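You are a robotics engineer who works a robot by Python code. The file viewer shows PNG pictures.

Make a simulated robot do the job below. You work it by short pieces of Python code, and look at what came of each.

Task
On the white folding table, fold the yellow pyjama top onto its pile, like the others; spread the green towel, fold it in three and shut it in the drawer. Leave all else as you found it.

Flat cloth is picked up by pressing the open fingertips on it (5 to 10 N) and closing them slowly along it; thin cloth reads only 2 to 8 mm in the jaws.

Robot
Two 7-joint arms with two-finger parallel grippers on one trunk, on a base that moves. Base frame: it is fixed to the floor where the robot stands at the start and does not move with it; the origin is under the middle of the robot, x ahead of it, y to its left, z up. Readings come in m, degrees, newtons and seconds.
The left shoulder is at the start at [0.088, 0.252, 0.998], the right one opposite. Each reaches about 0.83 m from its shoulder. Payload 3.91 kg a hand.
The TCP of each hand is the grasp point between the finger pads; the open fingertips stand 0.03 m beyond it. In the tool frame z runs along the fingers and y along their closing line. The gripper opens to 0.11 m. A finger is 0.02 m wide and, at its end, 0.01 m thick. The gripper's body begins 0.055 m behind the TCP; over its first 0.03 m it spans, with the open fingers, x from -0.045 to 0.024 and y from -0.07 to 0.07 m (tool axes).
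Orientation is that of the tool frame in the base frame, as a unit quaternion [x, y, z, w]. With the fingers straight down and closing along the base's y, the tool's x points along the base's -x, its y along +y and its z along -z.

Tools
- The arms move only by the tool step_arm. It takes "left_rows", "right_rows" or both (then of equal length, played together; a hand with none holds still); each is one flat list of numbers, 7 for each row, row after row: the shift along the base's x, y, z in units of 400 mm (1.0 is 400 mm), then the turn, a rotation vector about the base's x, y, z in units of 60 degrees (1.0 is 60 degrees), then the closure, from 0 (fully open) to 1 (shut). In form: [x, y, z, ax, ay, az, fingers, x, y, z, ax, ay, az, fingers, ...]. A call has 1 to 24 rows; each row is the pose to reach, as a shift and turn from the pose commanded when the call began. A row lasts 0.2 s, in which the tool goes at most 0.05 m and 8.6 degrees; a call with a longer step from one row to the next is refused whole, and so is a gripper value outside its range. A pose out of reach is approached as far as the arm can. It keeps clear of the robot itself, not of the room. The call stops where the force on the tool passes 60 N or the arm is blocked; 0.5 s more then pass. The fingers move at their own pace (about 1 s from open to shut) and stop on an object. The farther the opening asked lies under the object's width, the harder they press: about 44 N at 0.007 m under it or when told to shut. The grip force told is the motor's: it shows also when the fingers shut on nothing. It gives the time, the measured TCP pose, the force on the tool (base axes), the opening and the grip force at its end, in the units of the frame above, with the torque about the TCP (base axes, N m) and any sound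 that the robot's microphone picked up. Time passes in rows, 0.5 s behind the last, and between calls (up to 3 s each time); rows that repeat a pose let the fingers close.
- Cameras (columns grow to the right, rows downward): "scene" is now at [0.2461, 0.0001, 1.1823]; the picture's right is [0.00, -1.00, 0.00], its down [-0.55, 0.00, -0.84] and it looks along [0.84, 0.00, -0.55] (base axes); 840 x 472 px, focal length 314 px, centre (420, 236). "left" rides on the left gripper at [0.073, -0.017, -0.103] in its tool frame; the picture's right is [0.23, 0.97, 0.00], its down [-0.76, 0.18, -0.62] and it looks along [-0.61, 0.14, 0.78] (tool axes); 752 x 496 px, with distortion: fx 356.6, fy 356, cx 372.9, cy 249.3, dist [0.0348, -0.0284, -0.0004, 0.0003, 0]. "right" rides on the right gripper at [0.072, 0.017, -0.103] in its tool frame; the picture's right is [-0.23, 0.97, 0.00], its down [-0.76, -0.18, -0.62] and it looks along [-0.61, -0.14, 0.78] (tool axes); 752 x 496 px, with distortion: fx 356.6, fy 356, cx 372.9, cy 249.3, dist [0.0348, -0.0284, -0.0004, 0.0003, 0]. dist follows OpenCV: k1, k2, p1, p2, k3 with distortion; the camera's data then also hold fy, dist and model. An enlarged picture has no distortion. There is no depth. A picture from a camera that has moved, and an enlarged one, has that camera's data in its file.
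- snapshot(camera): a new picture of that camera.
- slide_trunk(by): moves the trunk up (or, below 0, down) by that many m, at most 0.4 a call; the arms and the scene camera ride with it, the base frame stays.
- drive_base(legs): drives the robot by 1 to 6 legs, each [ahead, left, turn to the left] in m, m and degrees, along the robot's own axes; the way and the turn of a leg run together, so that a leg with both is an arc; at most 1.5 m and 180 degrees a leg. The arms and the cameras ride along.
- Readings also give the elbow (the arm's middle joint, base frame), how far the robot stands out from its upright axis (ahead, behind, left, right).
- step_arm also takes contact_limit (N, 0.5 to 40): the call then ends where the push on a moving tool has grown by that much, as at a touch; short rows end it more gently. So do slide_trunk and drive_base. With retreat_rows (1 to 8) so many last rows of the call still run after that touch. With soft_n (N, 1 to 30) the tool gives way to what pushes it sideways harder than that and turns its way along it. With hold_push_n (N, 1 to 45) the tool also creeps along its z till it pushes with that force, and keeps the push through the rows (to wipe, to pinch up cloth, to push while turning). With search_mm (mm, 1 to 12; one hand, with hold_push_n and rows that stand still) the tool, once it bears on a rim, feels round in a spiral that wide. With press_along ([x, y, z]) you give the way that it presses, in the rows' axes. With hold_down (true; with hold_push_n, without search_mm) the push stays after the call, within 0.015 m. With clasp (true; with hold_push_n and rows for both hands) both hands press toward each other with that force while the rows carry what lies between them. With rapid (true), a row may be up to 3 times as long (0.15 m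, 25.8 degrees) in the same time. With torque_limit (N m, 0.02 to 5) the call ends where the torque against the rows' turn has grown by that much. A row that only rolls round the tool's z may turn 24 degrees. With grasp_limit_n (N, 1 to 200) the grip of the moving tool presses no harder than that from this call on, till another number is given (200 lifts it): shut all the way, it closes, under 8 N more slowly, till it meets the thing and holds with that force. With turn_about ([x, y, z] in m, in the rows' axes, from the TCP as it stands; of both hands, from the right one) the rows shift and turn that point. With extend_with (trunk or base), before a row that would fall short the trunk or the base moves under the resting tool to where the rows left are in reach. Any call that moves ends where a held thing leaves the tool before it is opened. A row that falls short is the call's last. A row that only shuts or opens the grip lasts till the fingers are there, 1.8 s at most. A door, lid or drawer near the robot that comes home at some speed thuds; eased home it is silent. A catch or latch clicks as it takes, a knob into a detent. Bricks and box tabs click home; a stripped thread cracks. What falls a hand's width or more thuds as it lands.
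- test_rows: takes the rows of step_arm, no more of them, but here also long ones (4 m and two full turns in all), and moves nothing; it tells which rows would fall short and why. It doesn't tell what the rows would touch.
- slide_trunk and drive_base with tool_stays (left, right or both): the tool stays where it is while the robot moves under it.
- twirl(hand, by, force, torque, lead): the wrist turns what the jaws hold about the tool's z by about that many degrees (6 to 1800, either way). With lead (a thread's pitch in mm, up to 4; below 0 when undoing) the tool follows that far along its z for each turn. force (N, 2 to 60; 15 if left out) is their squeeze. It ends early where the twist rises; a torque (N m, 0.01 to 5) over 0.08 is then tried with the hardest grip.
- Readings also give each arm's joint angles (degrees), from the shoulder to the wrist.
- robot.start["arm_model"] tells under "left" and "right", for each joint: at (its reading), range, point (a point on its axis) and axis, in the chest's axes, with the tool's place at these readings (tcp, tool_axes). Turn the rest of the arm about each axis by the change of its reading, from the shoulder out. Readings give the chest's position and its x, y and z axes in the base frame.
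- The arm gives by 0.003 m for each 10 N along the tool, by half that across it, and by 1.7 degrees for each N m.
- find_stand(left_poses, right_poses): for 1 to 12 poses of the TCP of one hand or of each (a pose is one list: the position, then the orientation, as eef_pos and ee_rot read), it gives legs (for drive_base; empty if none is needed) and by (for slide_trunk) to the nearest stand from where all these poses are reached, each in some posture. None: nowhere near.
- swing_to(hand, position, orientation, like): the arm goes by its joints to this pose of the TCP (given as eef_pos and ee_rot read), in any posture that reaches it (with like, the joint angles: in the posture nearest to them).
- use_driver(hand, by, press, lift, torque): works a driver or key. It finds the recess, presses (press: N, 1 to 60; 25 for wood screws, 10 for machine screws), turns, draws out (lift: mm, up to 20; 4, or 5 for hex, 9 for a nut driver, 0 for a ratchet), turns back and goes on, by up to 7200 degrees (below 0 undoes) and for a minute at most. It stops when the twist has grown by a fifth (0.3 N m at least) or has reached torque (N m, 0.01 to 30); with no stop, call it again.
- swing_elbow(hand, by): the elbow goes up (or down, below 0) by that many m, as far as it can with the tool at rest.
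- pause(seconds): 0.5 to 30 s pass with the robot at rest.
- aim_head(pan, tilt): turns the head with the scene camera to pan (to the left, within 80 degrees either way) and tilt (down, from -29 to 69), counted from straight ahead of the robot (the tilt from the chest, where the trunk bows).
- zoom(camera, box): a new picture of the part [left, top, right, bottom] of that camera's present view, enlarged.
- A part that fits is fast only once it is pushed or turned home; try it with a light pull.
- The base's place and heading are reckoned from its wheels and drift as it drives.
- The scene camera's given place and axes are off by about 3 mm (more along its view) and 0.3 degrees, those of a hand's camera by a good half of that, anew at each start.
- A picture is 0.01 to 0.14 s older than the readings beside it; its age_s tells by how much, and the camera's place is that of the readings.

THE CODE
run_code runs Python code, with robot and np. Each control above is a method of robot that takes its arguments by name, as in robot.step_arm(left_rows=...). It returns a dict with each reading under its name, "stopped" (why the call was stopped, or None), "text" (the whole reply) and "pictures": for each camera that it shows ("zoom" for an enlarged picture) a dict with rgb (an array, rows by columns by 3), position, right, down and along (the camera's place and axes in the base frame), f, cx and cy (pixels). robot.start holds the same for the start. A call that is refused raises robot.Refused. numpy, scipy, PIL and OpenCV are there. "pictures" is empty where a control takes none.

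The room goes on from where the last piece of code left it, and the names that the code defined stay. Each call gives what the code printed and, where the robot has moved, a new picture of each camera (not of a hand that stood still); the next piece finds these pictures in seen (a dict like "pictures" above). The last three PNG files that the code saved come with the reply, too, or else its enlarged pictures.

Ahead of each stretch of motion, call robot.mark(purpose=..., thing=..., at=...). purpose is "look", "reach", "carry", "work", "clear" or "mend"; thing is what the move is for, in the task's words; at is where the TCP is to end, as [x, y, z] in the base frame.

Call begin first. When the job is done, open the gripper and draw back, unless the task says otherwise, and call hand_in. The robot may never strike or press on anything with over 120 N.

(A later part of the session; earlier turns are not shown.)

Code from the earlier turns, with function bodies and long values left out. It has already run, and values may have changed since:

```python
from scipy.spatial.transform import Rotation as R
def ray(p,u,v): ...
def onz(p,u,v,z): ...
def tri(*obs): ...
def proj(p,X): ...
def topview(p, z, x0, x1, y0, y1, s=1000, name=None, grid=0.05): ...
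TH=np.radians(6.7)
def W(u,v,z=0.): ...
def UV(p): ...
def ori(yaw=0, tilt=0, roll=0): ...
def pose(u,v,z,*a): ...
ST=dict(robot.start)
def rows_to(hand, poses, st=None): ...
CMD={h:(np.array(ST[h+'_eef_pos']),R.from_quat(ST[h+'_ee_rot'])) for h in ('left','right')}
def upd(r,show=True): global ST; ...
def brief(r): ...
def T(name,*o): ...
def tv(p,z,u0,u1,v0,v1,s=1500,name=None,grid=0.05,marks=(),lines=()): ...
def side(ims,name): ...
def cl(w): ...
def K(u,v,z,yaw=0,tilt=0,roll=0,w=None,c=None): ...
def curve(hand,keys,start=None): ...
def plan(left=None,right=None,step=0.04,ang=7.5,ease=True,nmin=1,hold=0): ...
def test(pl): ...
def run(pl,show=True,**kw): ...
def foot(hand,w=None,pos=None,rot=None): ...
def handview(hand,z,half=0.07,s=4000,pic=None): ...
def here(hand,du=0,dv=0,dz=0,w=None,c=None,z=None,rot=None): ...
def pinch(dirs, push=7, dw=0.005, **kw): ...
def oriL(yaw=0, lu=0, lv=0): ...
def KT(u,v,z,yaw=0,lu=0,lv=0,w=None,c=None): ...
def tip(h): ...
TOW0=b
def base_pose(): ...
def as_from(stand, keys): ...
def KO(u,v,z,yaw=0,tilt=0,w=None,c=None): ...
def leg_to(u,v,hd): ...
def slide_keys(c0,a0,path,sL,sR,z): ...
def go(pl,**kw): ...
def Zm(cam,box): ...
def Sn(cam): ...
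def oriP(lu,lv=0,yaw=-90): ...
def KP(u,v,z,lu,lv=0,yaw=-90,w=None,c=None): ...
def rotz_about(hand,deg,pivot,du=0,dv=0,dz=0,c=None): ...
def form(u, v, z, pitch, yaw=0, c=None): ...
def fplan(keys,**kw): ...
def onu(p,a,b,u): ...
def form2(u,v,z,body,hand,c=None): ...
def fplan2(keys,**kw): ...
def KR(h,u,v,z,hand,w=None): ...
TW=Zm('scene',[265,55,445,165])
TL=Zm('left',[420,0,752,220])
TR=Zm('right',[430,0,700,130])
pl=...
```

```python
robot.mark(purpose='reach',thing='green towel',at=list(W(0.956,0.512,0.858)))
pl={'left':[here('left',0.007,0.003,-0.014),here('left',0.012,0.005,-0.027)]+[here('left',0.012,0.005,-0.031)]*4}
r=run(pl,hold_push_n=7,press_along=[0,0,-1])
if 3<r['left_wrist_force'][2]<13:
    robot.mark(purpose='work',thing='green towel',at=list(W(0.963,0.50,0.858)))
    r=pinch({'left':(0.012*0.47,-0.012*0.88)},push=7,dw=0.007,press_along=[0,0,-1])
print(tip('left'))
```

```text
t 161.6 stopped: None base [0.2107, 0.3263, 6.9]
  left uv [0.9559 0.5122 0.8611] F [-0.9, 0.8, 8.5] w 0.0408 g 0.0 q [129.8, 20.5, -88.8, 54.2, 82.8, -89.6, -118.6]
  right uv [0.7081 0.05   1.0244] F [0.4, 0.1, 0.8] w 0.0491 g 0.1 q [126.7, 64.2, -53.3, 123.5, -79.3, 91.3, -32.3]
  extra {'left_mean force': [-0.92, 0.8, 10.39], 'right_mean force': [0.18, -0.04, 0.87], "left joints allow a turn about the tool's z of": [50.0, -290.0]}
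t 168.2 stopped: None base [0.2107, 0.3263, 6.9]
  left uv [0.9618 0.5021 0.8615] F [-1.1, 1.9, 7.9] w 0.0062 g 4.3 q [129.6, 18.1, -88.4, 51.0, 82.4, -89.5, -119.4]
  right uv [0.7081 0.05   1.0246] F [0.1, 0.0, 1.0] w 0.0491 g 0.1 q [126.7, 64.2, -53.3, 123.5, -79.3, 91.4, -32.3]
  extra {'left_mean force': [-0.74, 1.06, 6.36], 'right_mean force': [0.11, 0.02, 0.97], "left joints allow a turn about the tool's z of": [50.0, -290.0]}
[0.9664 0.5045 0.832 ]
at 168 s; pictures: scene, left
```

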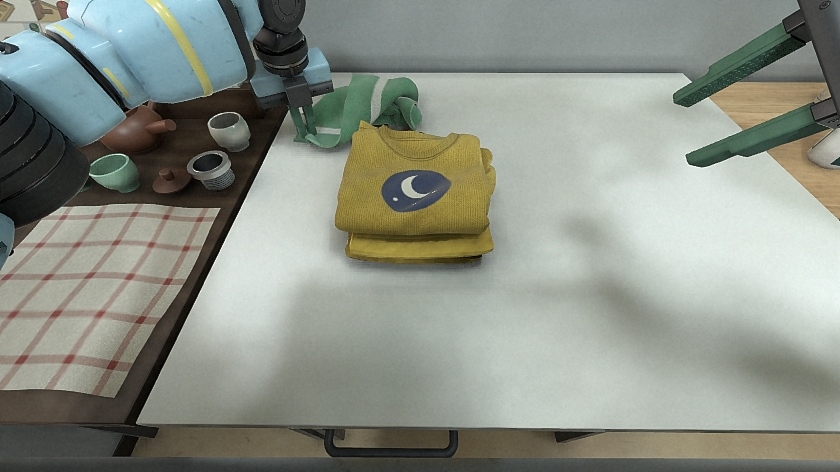

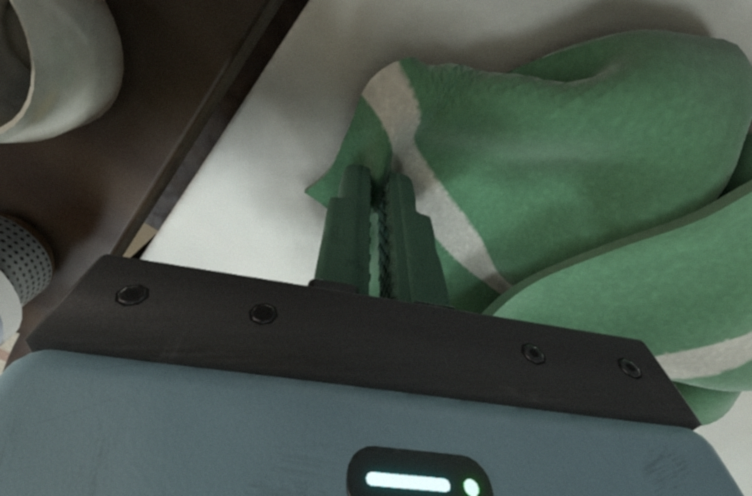

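```python
robot.mark(purpose='carry',thing='green towel',at=list(W(1.0,0.45,1.03)))
pl=plan(left=[KO(0.972,0.502,0.865,-152,-13),KO(1.02,0.46,1.01,-160,-35)],step=0.028)
r=go(pl)
```

```text
t 170.3 stopped: None base [0.2107, 0.3263, 6.9]
  left uv [1.0034 0.453  1.0307] F [0.2, 0.0, -0.2] w 0.0042 g 43.5 q [143.7, 9.3, -89.8, 46.6, 71.5, -85.3, -123.7]
  right uv [0.7087 0.0499 1.0242] F [0.3, 0.1, 1.1] w 0.0491 g 0.2 q [127.5, 64.6, -54.6, 123.5, -79.2, 90.7, -32.4]
  extra {"left joints allow a turn about the tool's z of": [50.0, -300.0]}
at 170 s; pictures: scene, left
```

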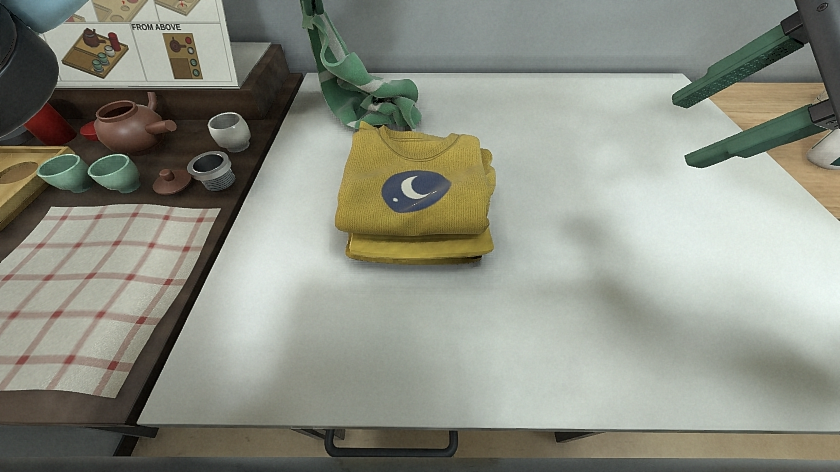

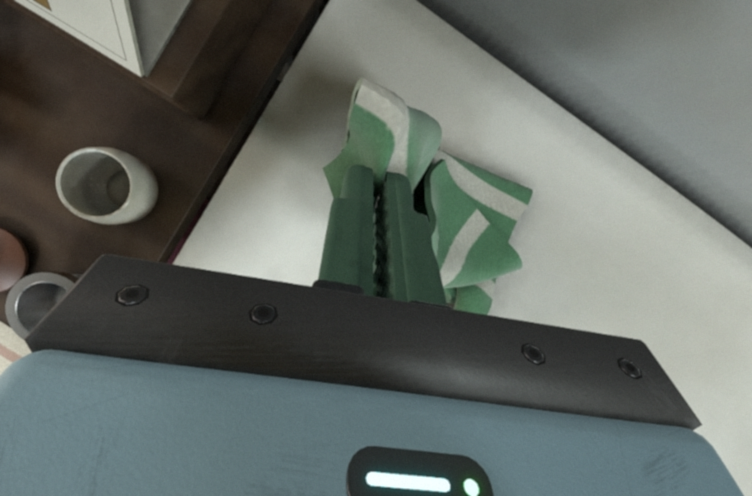

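```python
robot.mark(purpose='carry',thing='green towel',at=list(W(1.0,0.02,1.27)))
pl=plan(left=[KO(1.035,0.43,1.13,-172,-52),KO(1.02,0.41,1.26,-185,-68)],step=0.035)
r=go(pl)
if r:
    r=upd(robot.aim_head(pan=0,tilt=33),False);print(r['head pan, tilt'],r.get('cut short'))
    print(UV(np.array(ST['right_elbow'])),UV(np.array(ST['left_elbow'])))
```

```text
t 172.9 stopped: None base [0.2106, 0.3263, 6.9]
  left uv [0.9924 0.4126 1.2714] F [0.1, -0.6, -0.6] w 0.0042 g 43.9 q [158.2, 12.2, -83.5, 50.9, 66.7, -64.7, -141.5]
  right uv [0.7086 0.05   1.0243] F [0.5, -0.4, 1.1] w 0.0491 g 0.1 q [127.5, 64.6, -54.5, 123.5, -79.1, 90.7, -32.4]
  extra {"left joints allow a turn about the tool's z of": [30.0, -340.0]}
[0.0, 33.1] None
[ 0.5012 -0.2411  1.024 ] [0.6125 0.5936 1.1821]
at 174 s; pictures: scene, left
```

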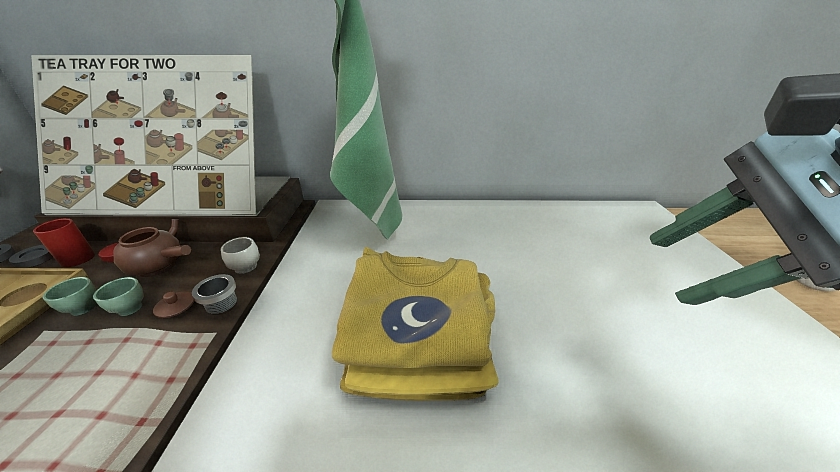

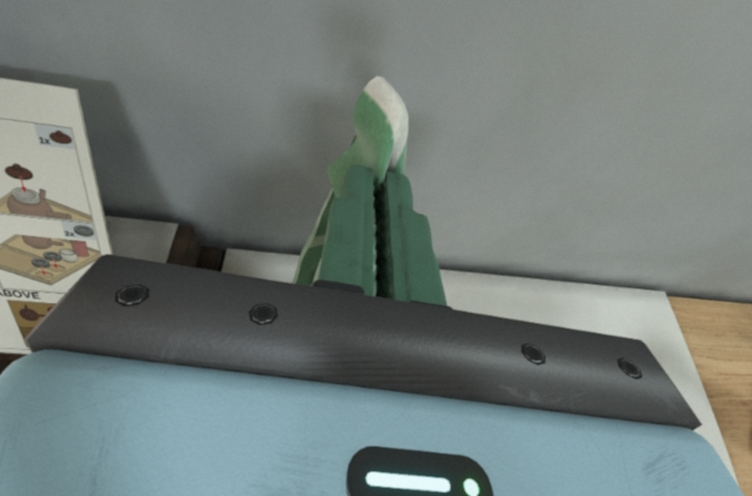

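```python
P5=dict(seen)
robot.mark(purpose='carry',thing='green towel',at=list(W(0.96,0.07,1.27)))
r=upd(robot.drive_base(legs=[leg_to(0.215,-0.04,0)]));print(UV(base_pose()[0]))
B1=Zm('scene',[250,0,500,260])
```

```text
t 178.1 stopped: None base [0.2165, -0.0078, 6.2]
  left uv [0.96   0.0689 1.2713] F [0.3, -0.7, -0.5] w 0.0042 g 43.8 q [158.2, 12.2, -83.3, 50.7, 66.9, -64.6, -141.9]
  right uv [ 0.67   -0.2903  1.0244] F [0.6, -0.4, 0.8] w 0.0491 g 0.0 q [127.5, 64.6, -54.5, 123.5, -79.1, 90.7, -32.4]
[ 0.2141 -0.033   0.    ]
at 178 s; pictures: scene, right, left, 268_zoom.png
```

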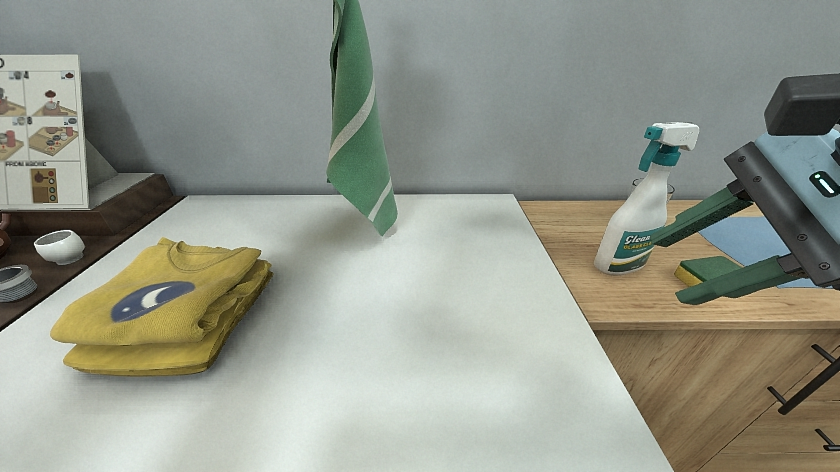

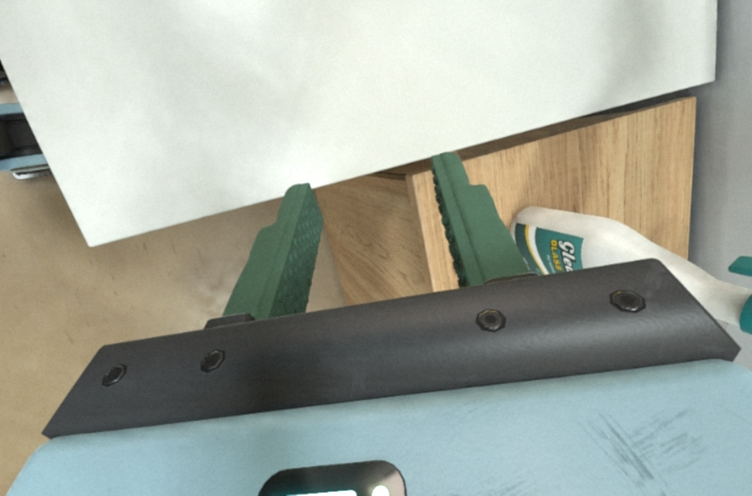

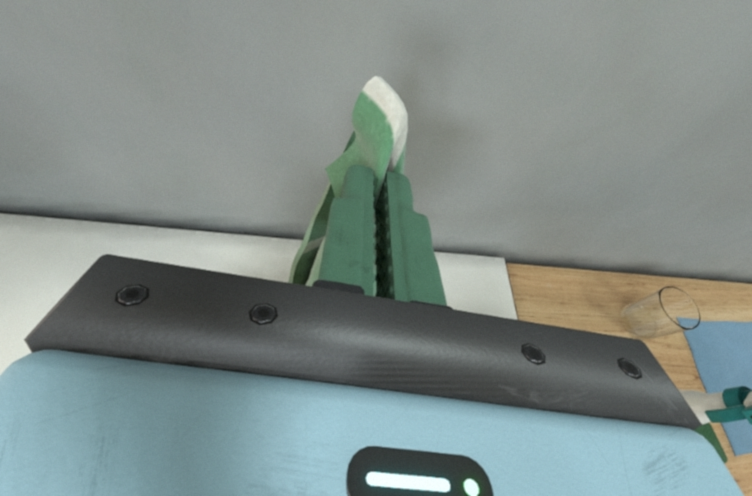

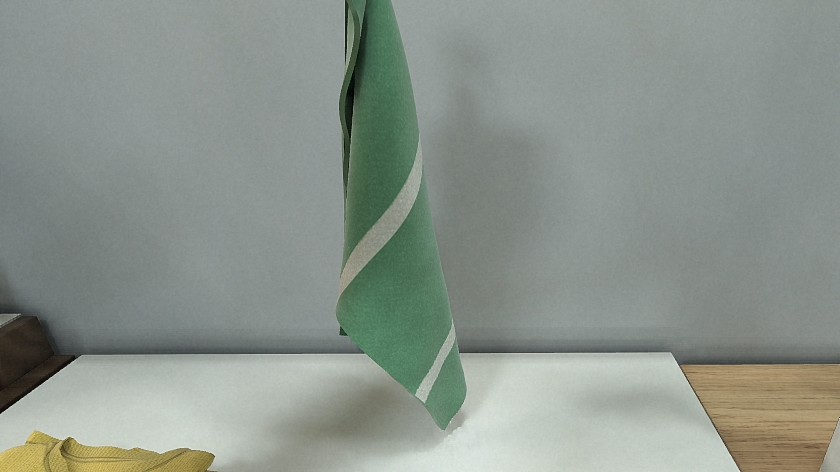

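```python
robot.mark(purpose='carry',thing='green towel',at=list(W(0.775,0.09,1.29)))
pl=plan(left=[KP(0.79,0.07,1.275,35,-40,-80)],right=[KP(0.66,-0.22,1.0,40,35,w=0.05)],step=0.03,ang=7)
r=go(pl)
B1=Zm('scene',[200,0,560,360])
```

```text
t 183.0 stopped: None base [0.2164, -0.0081, 6.2]
  left uv [0.7763 0.0874 1.2936] F [0.1, -2.3, -0.7] w 0.0042 g 44.2 q [155.4, 27.8, -57.2, 67.4, 104.4, -90.1, -37.8]
  right uv [ 0.6439 -0.238   1.0186] F [0.9, -0.4, 1.6] w 0.0491 g 0.1 q [117.7, 71.5, -49.2, 137.7, -84.6, 65.6, -33.6]
  extra {"left joints allow a turn about the tool's z of": [130.0, -210.0], "right joints allow a turn about the tool's z of": [200.0, -140.0]}
at 183 s; pictures: scene, right, left, 272_zoom.png
```

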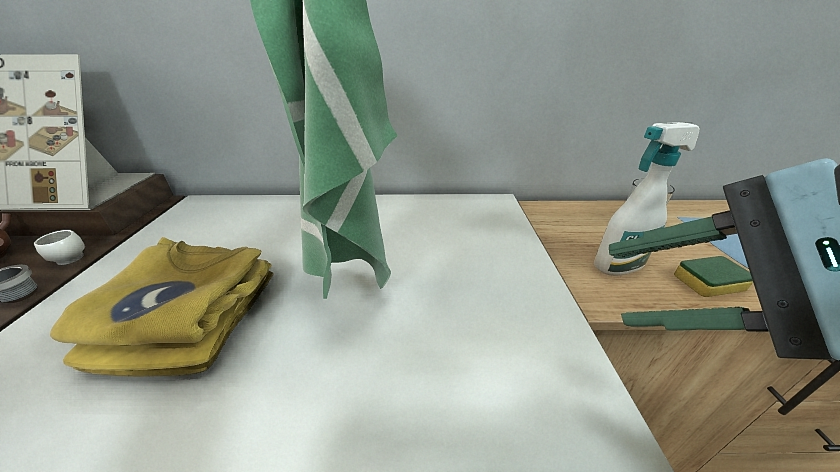

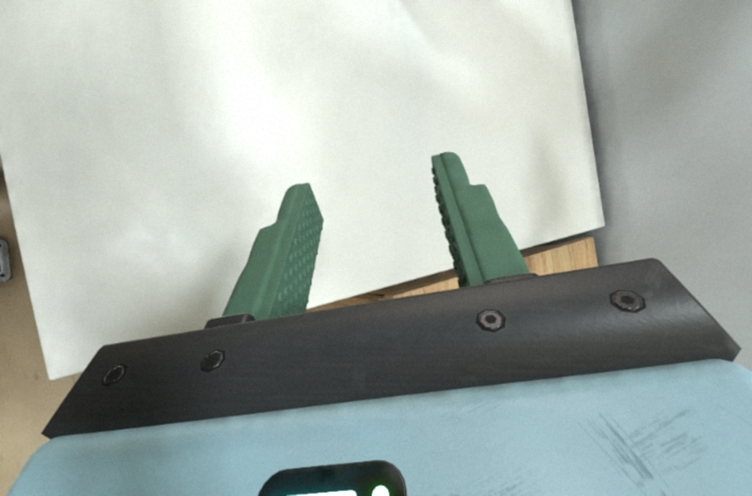

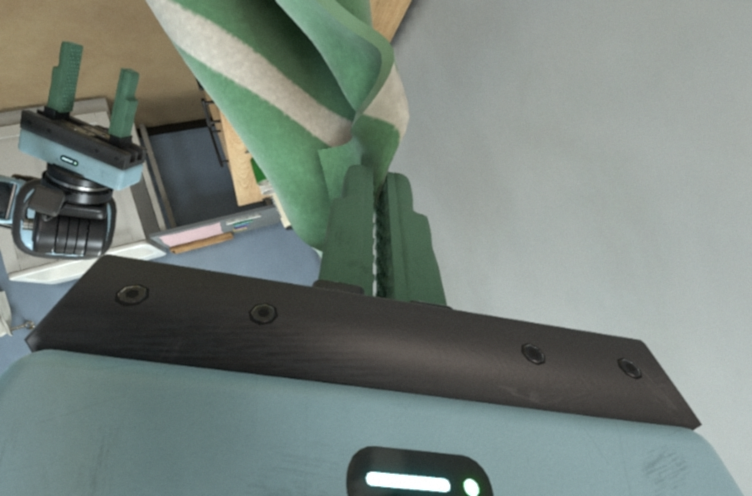

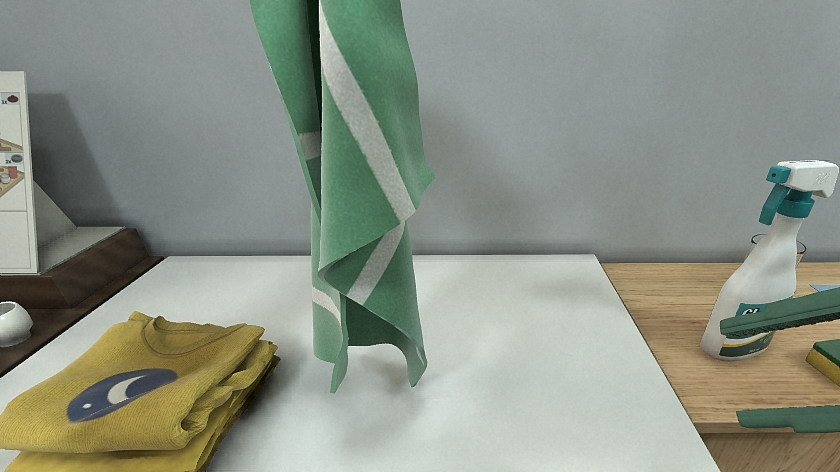

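```python
S=Sn('scene');Lc=Sn('left')
C1=Zm('scene',[300,0,440,200]);C2=Zm('left',[120,0,420,260])
for s in np.arange(0.24,0.40,0.02):
    o,d=ray(S,396,135);X=o+d*s
    print(round(s,2),UV(X),'dist',round(np.linalg.norm(UV(X)-tip('left')),3),proj(Lc,X))
for p in((367,0),(374,45),(383,70),(385,110)):
    o,d=ray(S,*p);print(p,[(round(s,2),proj(Lc,o+d*s)[0].round(0).tolist()) for s in(0.22,0.25,0.28,0.31,0.34)])
```

```text
0.24 [ 0.6895 -0.0227  1.1228] dist 0.203 [[90.1617 35.6585]]
0.26 [ 0.7088 -0.0215  1.1176] dist 0.198 [[123.3684  22.7787]]
0.28 [ 0.728  -0.0203  1.1123] dist 0.195 [[155.2039  10.6487]]
0.3 [ 0.7473 -0.019   1.1071] dist 0.194 [[185.6506  -0.8237]]
0.32 [ 0.7666 -0.0178  1.1018] dist 0.195 [[214.7413 -11.7132]]
0.34 [ 0.7858 -0.0166  1.0966] dist 0.197 [[242.5354 -22.0784]]
0.36 [ 0.8051 -0.0154  1.0913] dist 0.202 [[269.1036 -31.9644]]
0.38 [ 0.8243 -0.0142  1.0861] dist 0.209 [[294.5192 -41.4053]]
0.4 [ 0.8436 -0.013   1.0808] dist 0.217 [[318.8522 -50.426 ]]
(367, 0) [(0.22, [92.0, 155.0]), (0.25, [153.0, 145.0]), (0.28, [210.0, 135.0]), (0.31, [264.0, 127.0]), (0.34, [314.0, 118.0])]
(374, 45) [(0.22, [84.0, 120.0]), (0.25, [143.0, 106.0]), (0.28, [198.0, 93.0]), (0.31, [250.0, 81.0]), (0.34, [298.0, 70.0])]
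(383, 70) [(0.22, [80.0, 102.0]), (0.25, [137.0, 87.0]), (0.28, [190.0, 73.0]), (0.31, [240.0, 60.0]), (0.34, [286.0, 47.0])]
(385, 110) [(0.22, [63.0, 65.0]), (0.25, [117.0, 46.0]), (0.28, [168.0, 29.0]), (0.31, [216.0, 12.0]), (0.34, [261.0, -3.0])]
at 187 s; pictures: 276_zoom.png, 277_zoom.png
```

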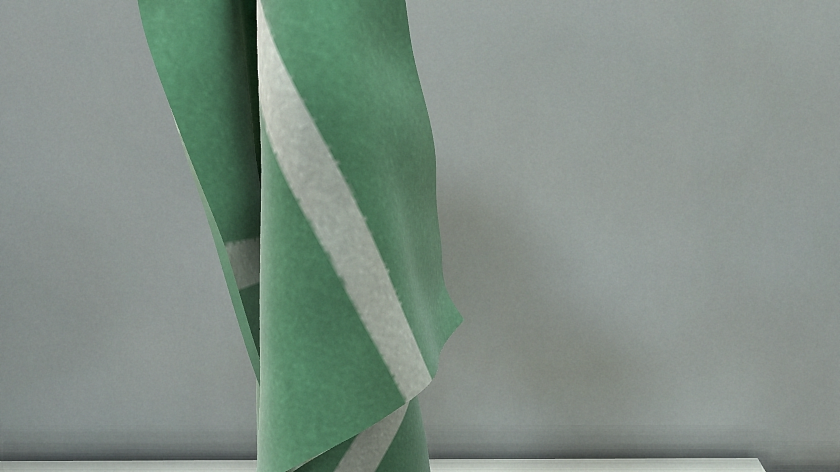

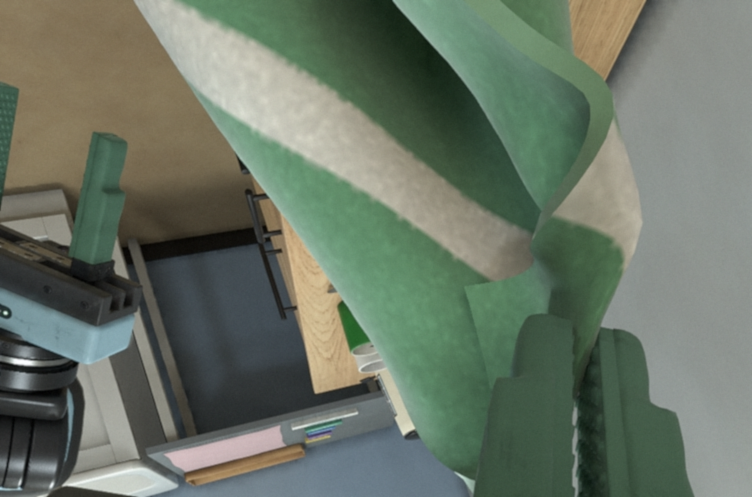

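```python
def KA(u,v,z,az,lv,yaw=-90,w=None,c=None,roll=0):
    r=R.from_euler('z',np.degrees(TH)+az,degrees=True)*R.from_euler('x',lv,degrees=True)*R.from_euler('z',yaw+roll,degrees=True)*R.from_quat([0,1,0,0])
    return (W(u,v,z)-r.apply([0,0,0.03]),r,c if c is not None else (None if w is None else cl(w)))
robot.mark(purpose='reach',thing='green towel',at=list(W(0.76,-0.14,1.13)))
r=go(plan(right=[KA(0.765,-0.11,1.125,-15,78,w=0.06)]))
```

```text
t 189.5 stopped: None base [0.2164, -0.0081, 6.2]
  left uv [0.7762 0.0875 1.2937] F [0.3, -1.9, -0.7] w 0.0042 g 44.4 q [155.3, 27.9, -57.2, 67.6, 104.4, -90.0, -37.9]
  right uv [ 0.7575 -0.1386  1.1317] F [1.4, -0.3, 1.8] w 0.0601 g 0.0 q [117.3, 43.9, -47.4, 102.7, -64.9, 52.4, -18.4]
  extra {"right joints allow a turn about the tool's z of": [240.0, -160.0]}
at 190 s; pictures: scene, right
```

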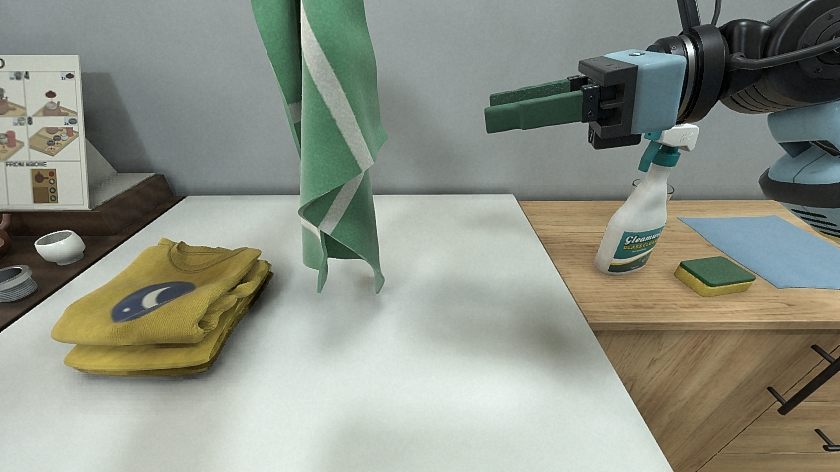

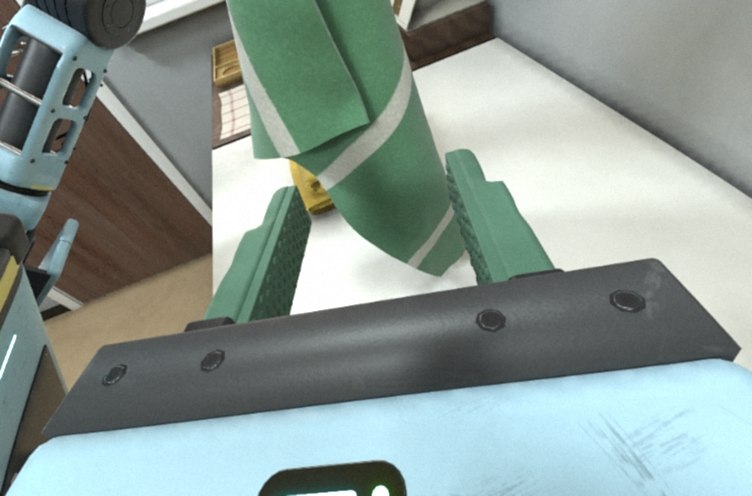

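```python
C1=Zm('scene',[280,0,420,220]);C2=Zm('right',[200,0,460,200])
```

```text
at 190 s; pictures: 281_zoom.png, 282_zoom.png
```

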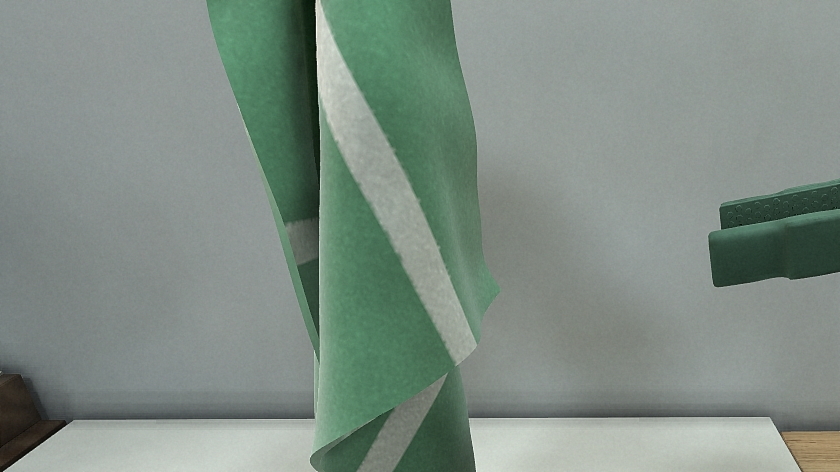

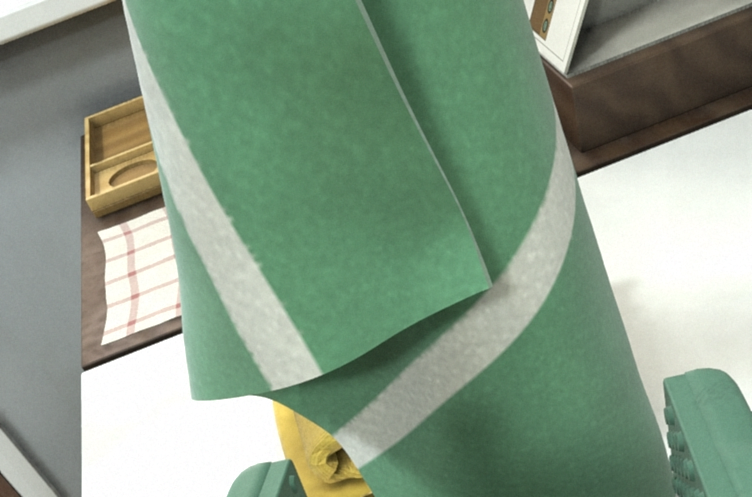

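```python
XB=T('B',(C1,500,291),(C2,491,288))
X1=T('stripe a',(C1,477,345),(C2,322,374))
X2=T('stripe b',(C1,457,365),(C2,272,390))
X3=T('fold low',(C1,312,462),(C2,192,399))
# short edge: match by epipolar search
ed=np.array([(452,0),(458,60),(468,110),(477,150),(478,200),(483,245),(490,272),(500,291)],float)
edd=np.vstack([np.linspace(ed[i],ed[i+1],20) for i in range(len(ed)-1)])
for p in((462,212),(420,128),(362,5)):
    best=min(((tri((C1,*q),(C2,*p)),tuple(q)) for q in edd),key=lambda t:t[0][1][0]);print(p,UV(best[0][0]),best[0][1],best[1])
T('stripe2 end',(C1,372,472),(C2,335,435))
print(np.linalg.norm(UV(XB)-tip('left')))
```

```text
B [ 0.7949 -0.0066  1.0946] [0.0003, 0.0003]
stripe a [ 0.7435 -0.      1.0852] [0.0001, 0.0001]
stripe b [0.7282 0.007  1.082 ] [0.0, 0.0]
fold low [0.6953 0.0636 1.0548] [0.0007, 0.0007]
(462, 212) [ 0.7933 -0.0004  1.1143] [0.0, 0.0] (np.float64(484.10526315789474), np.float64(249.26315789473685))
(420, 128) [0.7886 0.0003 1.1366] [0.0001, 0.0001] (np.float64(478.0), np.float64(200.0))
(362, 5) [ 0.7832 -0.      1.1647] [0.0002, 0.0002] (np.float64(472.2631578947368), np.float64(128.94736842105263))
stripe2 end [0.7365 0.0538 1.0261] [0.0006, 0.0006]
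0.1953960595521271
at 190 s; pictures: none, as the robot has not moved
```

```python
p,q=CMD['left']
print('y axis',UV(q.apply([0,1,0])),'z',UV(q.apply([0,0,1])))
q2=q*R.from_euler('z',58,degrees=True)
print('y axis',UV(q2.apply([0,1,0])))
q2=R.from_euler('z',-10,degrees=True)*q2
print('y axis',UV(q2.apply([0,1,0])),'z',UV(q2.apply([0,0,1])))
robot.mark(purpose='work',thing='green towel',at=list(W(0.755,0.10,1.29)))
pl=plan(left=[(W(0.765,0.08,1.272)-q2.apply([0,0,0.03]),q2,None)],step=0.01,ang=5)
r=go(pl)
C1=Zm('scene',[260,0,460,260]);C2=Zm('right',[130,0,460,220])
```

```text
y axis [0.8693 0.1314 0.4765] z [ 0.4392 -0.6476 -0.6227]
y axis [ 0.2683 -0.5669  0.7788]
y axis [ 0.1658 -0.6049  0.7788] z [ 0.3201 -0.714  -0.6227]
t 193.6 stopped: None base [0.2164, -0.0081, 6.2]
  left uv [0.7554 0.1021 1.2909] F [0.5, -2.2, -0.6] w 0.0039 g 44.0 q [151.1, 28.7, -49.1, 68.2, 107.3, -95.3, -102.2]
  right uv [ 0.7574 -0.1386  1.1316] F [1.6, -0.1, 2.3] w 0.0601 g 0.1 q [117.3, 43.9, -47.4, 102.8, -64.9, 52.4, -18.4]
  extra {"left joints allow a turn about the tool's z of": [70.0, -280.0]}
at 194 s; pictures: scene, left, 285_zoom.png, 286_zoom.png
```

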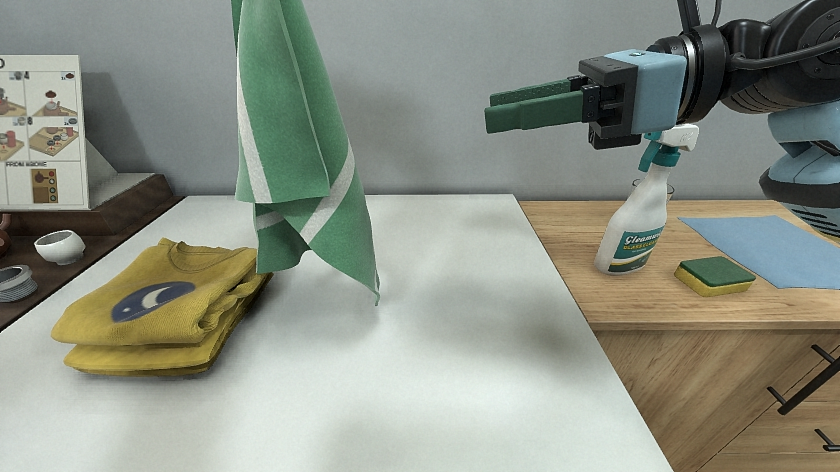

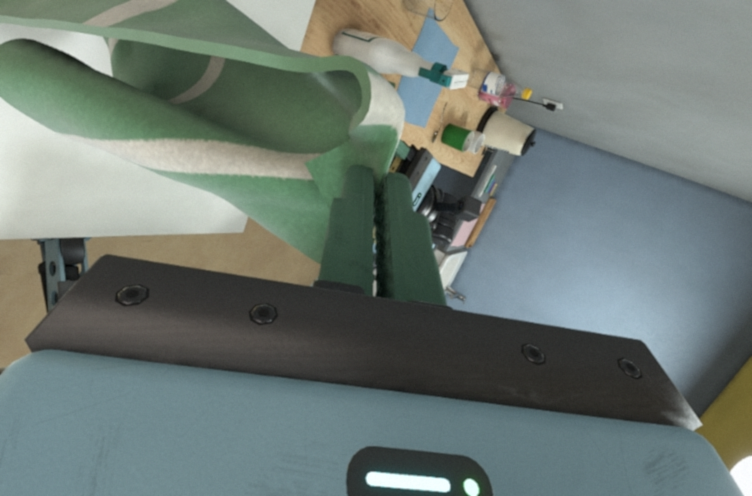

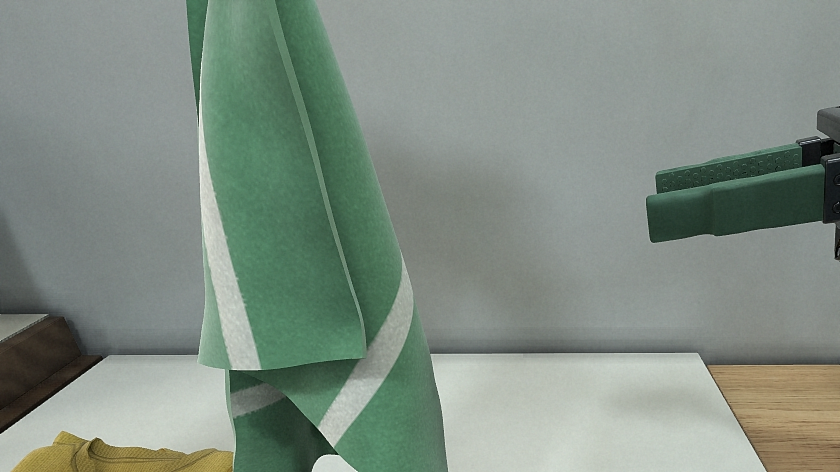

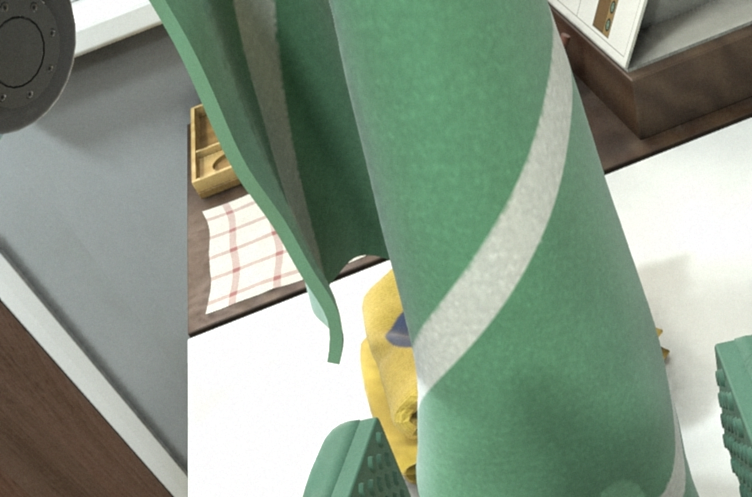

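```python
XB=T('B',(C1,366,357),(C2,334,362))
ed=np.array([(275,0),(297,80),(322,170),(340,245),(358,305),(366,357)],float)
edd=np.vstack([np.linspace(ed[i],ed[i+1],20) for i in range(len(ed)-1)])
for p in((330,310),(290,240),(235,160),(165,15)):
    best=min(((tri((C1,*q),(C2,*p)),tuple(q)) for q in edd),key=lambda t:t[0][1][0]);print(p,UV(best[0][0]),best[0][1])
T('stripe2 end',(C1,326,437),(C2,418,390))
T('stripe1 end',(C1,245,368),(C2,322,285))
D1=Sn('scene');print(D1['age_s'],np.abs(D1['rgb'].astype(int)-seen['scene']['rgb'])[0:300,220:400].mean())
```

```text
B [0.7147 0.0403 1.0624] [0.0003, 0.0003]
(330, 310) [0.7218 0.042  1.0809] [0.0001, 0.0001]
(290, 240) [0.7203 0.0439 1.107 ] [0.0003, 0.0003]
(235, 160) [0.7164 0.0448 1.1347] [0.0001, 0.0001]
(165, 15) [0.7173 0.0485 1.1724] [0.0003, 0.0003]
stripe2 end [0.7349 0.0794 1.0058] [0.0046, 0.0046]
stripe1 end [0.716  0.1027 1.0579] [0.0021, 0.0021]
0.03 7.927388888888889
at 197 s; pictures: none, as the robot has not moved
```

```python
robot.mark(purpose='reach',thing='green towel',at=list(W(0.70,-0.025,1.076)))
r=go(plan(right=[KA(0.707,0.0,1.076,-12,92,w=0.036)],step=0.03,hold=2))
C1=Zm('scene',[260,60,460,260]);C2=Zm('right',[230,0,520,220])
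```

```text
t 199.9 stopped: None base [0.2164, -0.0081, 6.2]
  left uv [0.7556 0.1021 1.2907] F [0.5, -2.3, -0.9] w 0.0039 g 44.3 q [151.3, 28.6, -49.1, 68.0, 107.3, -95.4, -102.2]
  right uv [ 0.7013 -0.0291  1.0745] F [2.0, 0.0, 1.7] w 0.0351 g 0.1 q [108.5, 38.1, -57.0, 119.0, -86.5, 23.6, -4.6]
  extra {'left_mean force': [0.34, -2.26, -0.77], 'right_mean force': [1.97, -0.16, 2.03], "right joints allow a turn about the tool's z of": [320.0, -160.0]}
at 200 s; pictures: scene, right, 291_zoom.png, 292_zoom.png
```

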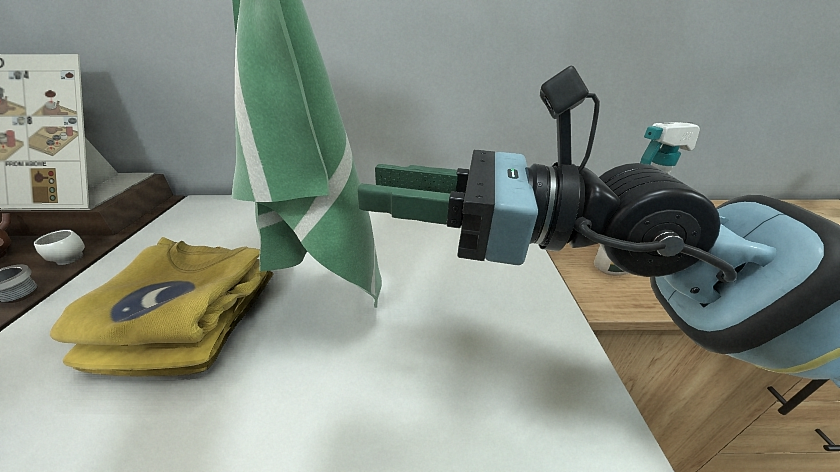

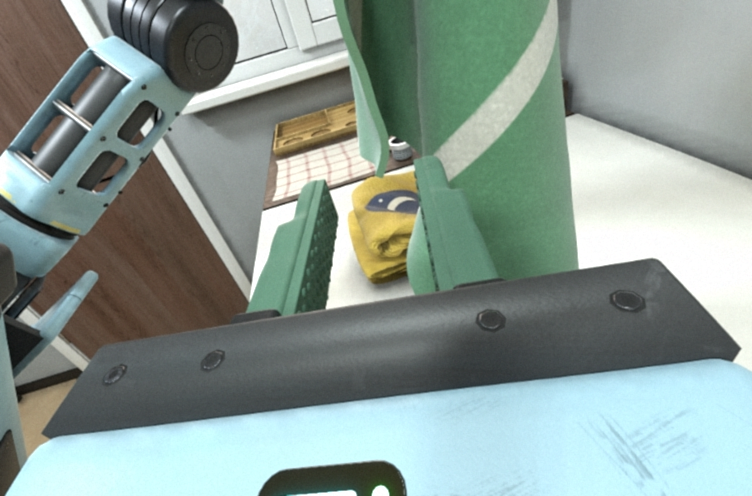

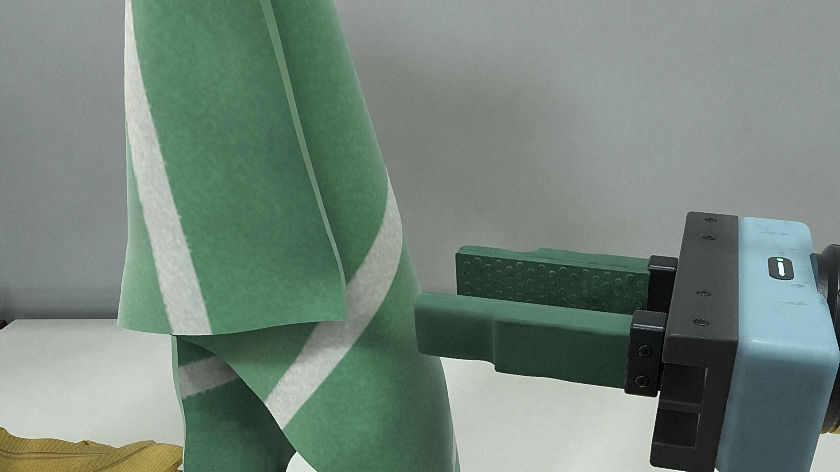

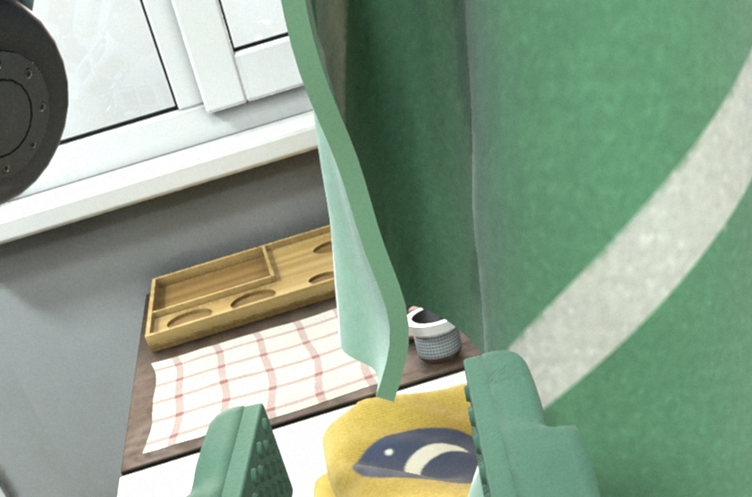

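```python
XB=UV(T('B',(C1,346,320),(C2,387,398)))
robot.mark(purpose='reach',thing='green towel',at=list(W(XB[0]-0.003,XB[1]-0.005,XB[2]+0.012)))
k=KA(XB[0]+0.003,XB[1]+0.025,XB[2]+0.014,-10,92)
pl=plan(right=[k],step=0.018)
pl['right'].append((k[0],k[1],1.0))
r=go(pl)
C1=Zm('scene',[260,60,460,260])
```

```text
B [0.7181 0.0424 1.0611] [0.0002, 0.0002]
t 202.4 stopped: None base [0.2164, -0.0081, 6.2]
  left uv [0.7555 0.1022 1.2908] F [0.2, -1.9, -0.8] w 0.0039 g 43.3 q [151.4, 28.6, -49.1, 67.9, 107.3, -95.5, -102.2]
  right uv [0.7156 0.038  1.0741] F [2.0, -0.2, 2.1] w 0.0026 g 43.7 q [112.1, 27.0, -61.8, 110.6, -92.0, 22.7, -2.0]
  extra {"right joints allow a turn about the tool's z of": [180.0, -170.0]}
at 203 s; pictures: scene, right, 296_zoom.png
```

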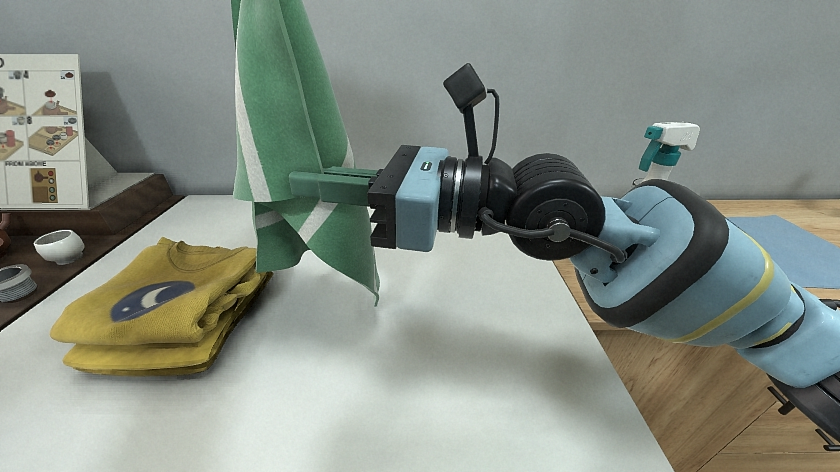

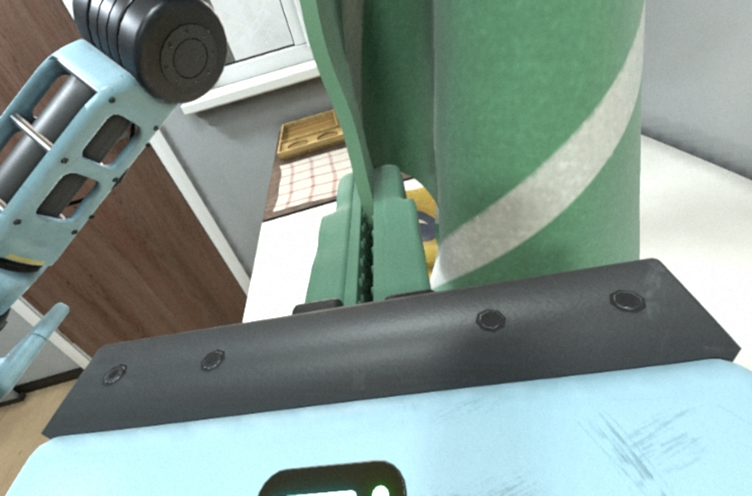

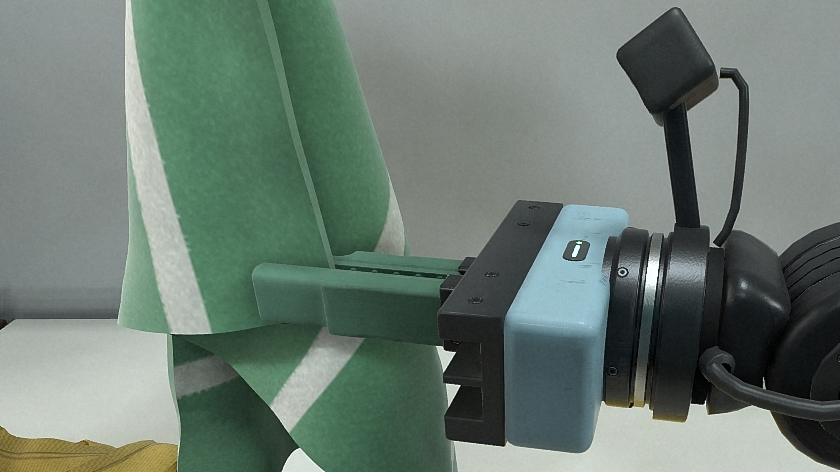

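```python
robot.mark(purpose='work',thing='green towel',at=list(W(0.82,-0.15,1.27)))
L=[KT(0.785,0.078,1.268,-148,32,-36),KT(0.81,0.072,1.26,-150,38,-30),KT(0.83,0.065,1.25,-152,42,-24)]
Rk=[KA(0.725,-0.02,1.11,-14,72),KP(0.775,-0.10,1.18,28,42),KP(0.83,-0.138,1.25,42,18)]
for a_,b_ in zip(L,Rk): print(np.linalg.norm((a_[0]+a_[1].apply([0,0,.03]))-(b_[0]+b_[1].apply([0,0,.03]))))
r=go(plan(left=L,right=Rk,step=0.025,ang=6.5))
```

```text
0.19536632258401135
0.19289634522198704
0.203
t 206.5 stopped: None base [0.2164, -0.0081, 6.2]
  left uv [0.8111 0.0765 1.2699] F [0.2, -1.4, -0.3] w 0.0039 g 44.3 q [156.4, 24.0, -62.7, 71.1, 86.3, -91.4, -98.9]
  right uv [ 0.8105 -0.1477  1.2713] F [0.6, -0.1, 0.4] w 0.0026 g 44.4 q [160.4, 21.0, -68.4, 66.1, -90.4, 91.8, -46.2]
  extra {"left joints allow a turn about the tool's z of": [70.0, -270.0], "right joints allow a turn about the tool's z of": [220.0, -120.0]}
at 207 s; pictures: scene, right, left
```

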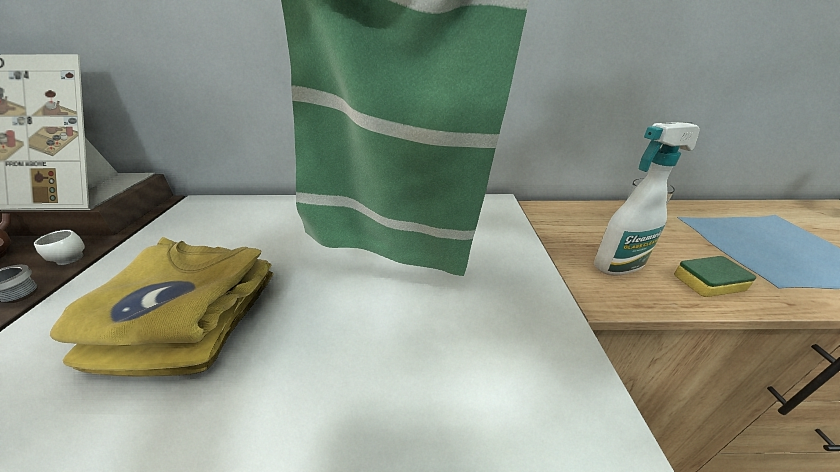

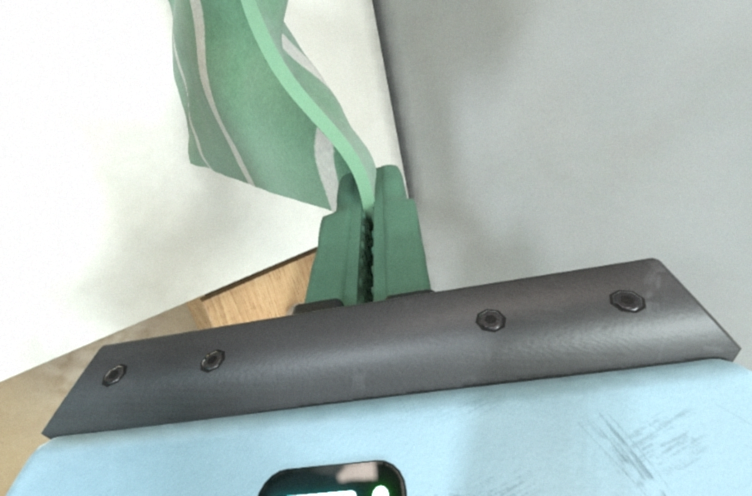

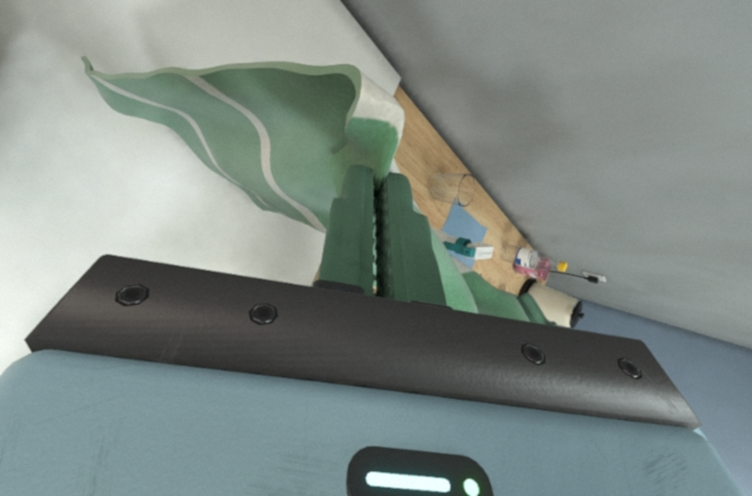

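```python
S=Sn('scene');Lc=Sn('left');Rc=Sn('right')
C1=Zm('scene',[260,0,560,300])
a=T('bottom L',(seen['scene'],297,207),(seen['left'],84,58))
b=T('bottom R',(seen['scene'],464,276),(seen['right'],190,162))
T('s2 L',(seen['scene'],292,93),(seen['left'],190,73))
T('s3 L',(seen['scene'],296,199),(seen['left'],98,76))
print(np.linalg.norm(a-b),tip('left'),tip('right'))
```

```text
bottom L [0.874  0.1431 0.9665] [0.0031, 0.0031]
bottom R [ 0.8399 -0.1105  0.8613] [0.0012, 0.0012]
s2 L [0.8655 0.1114 1.1237] [0.0017, 0.0017]
s3 L [0.8624 0.1342 0.9863] [0.0007, 0.0007]
0.27669658986826884 [0.8305 0.0654 1.2499] [ 0.8295 -0.1384  1.25  ]
at 210 s; pictures: 304_zoom.png
```

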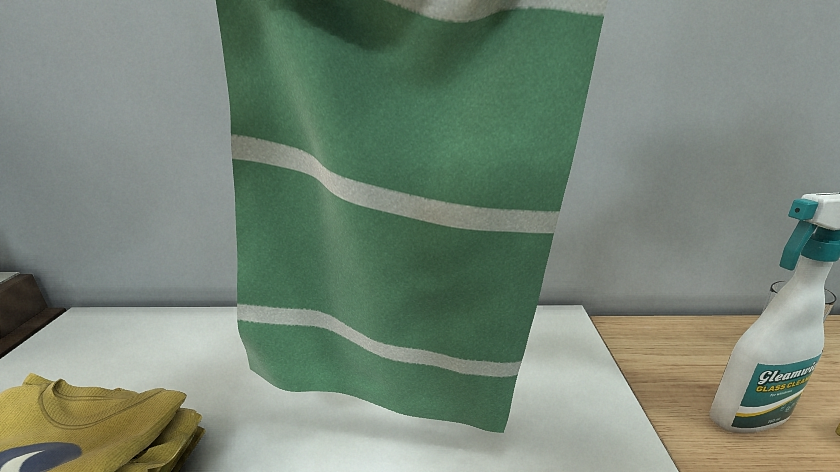

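```python
robot.mark(purpose='work',thing='green towel',at=list(W(0.62,0.04,0.87)))
L=[KT(0.985,0.045,1.222,-155,62,-18),KT(0.93,0.042,1.135,-154,52,-16),KT(0.78,0.04,0.985,-153,30,-12),KT(0.68,0.04,0.885,-152,14,-8),KT(0.625,0.04,0.838,-152,4,-4)]
Rk=[KP(0.98,-0.165,1.24,64,12),KP(0.92,-0.168,1.15,55,10),KP(0.768,-0.171,0.995,36,8),KP(0.668,-0.171,0.893,22,5),KP(0.612,-0.171,0.843,12,4)]
pl=plan(left=L,right=Rk,step=0.032,ang=7)
print(test(pl))
```

```text
(26, 'every row is in reach')
at 210 s; pictures: scene
```

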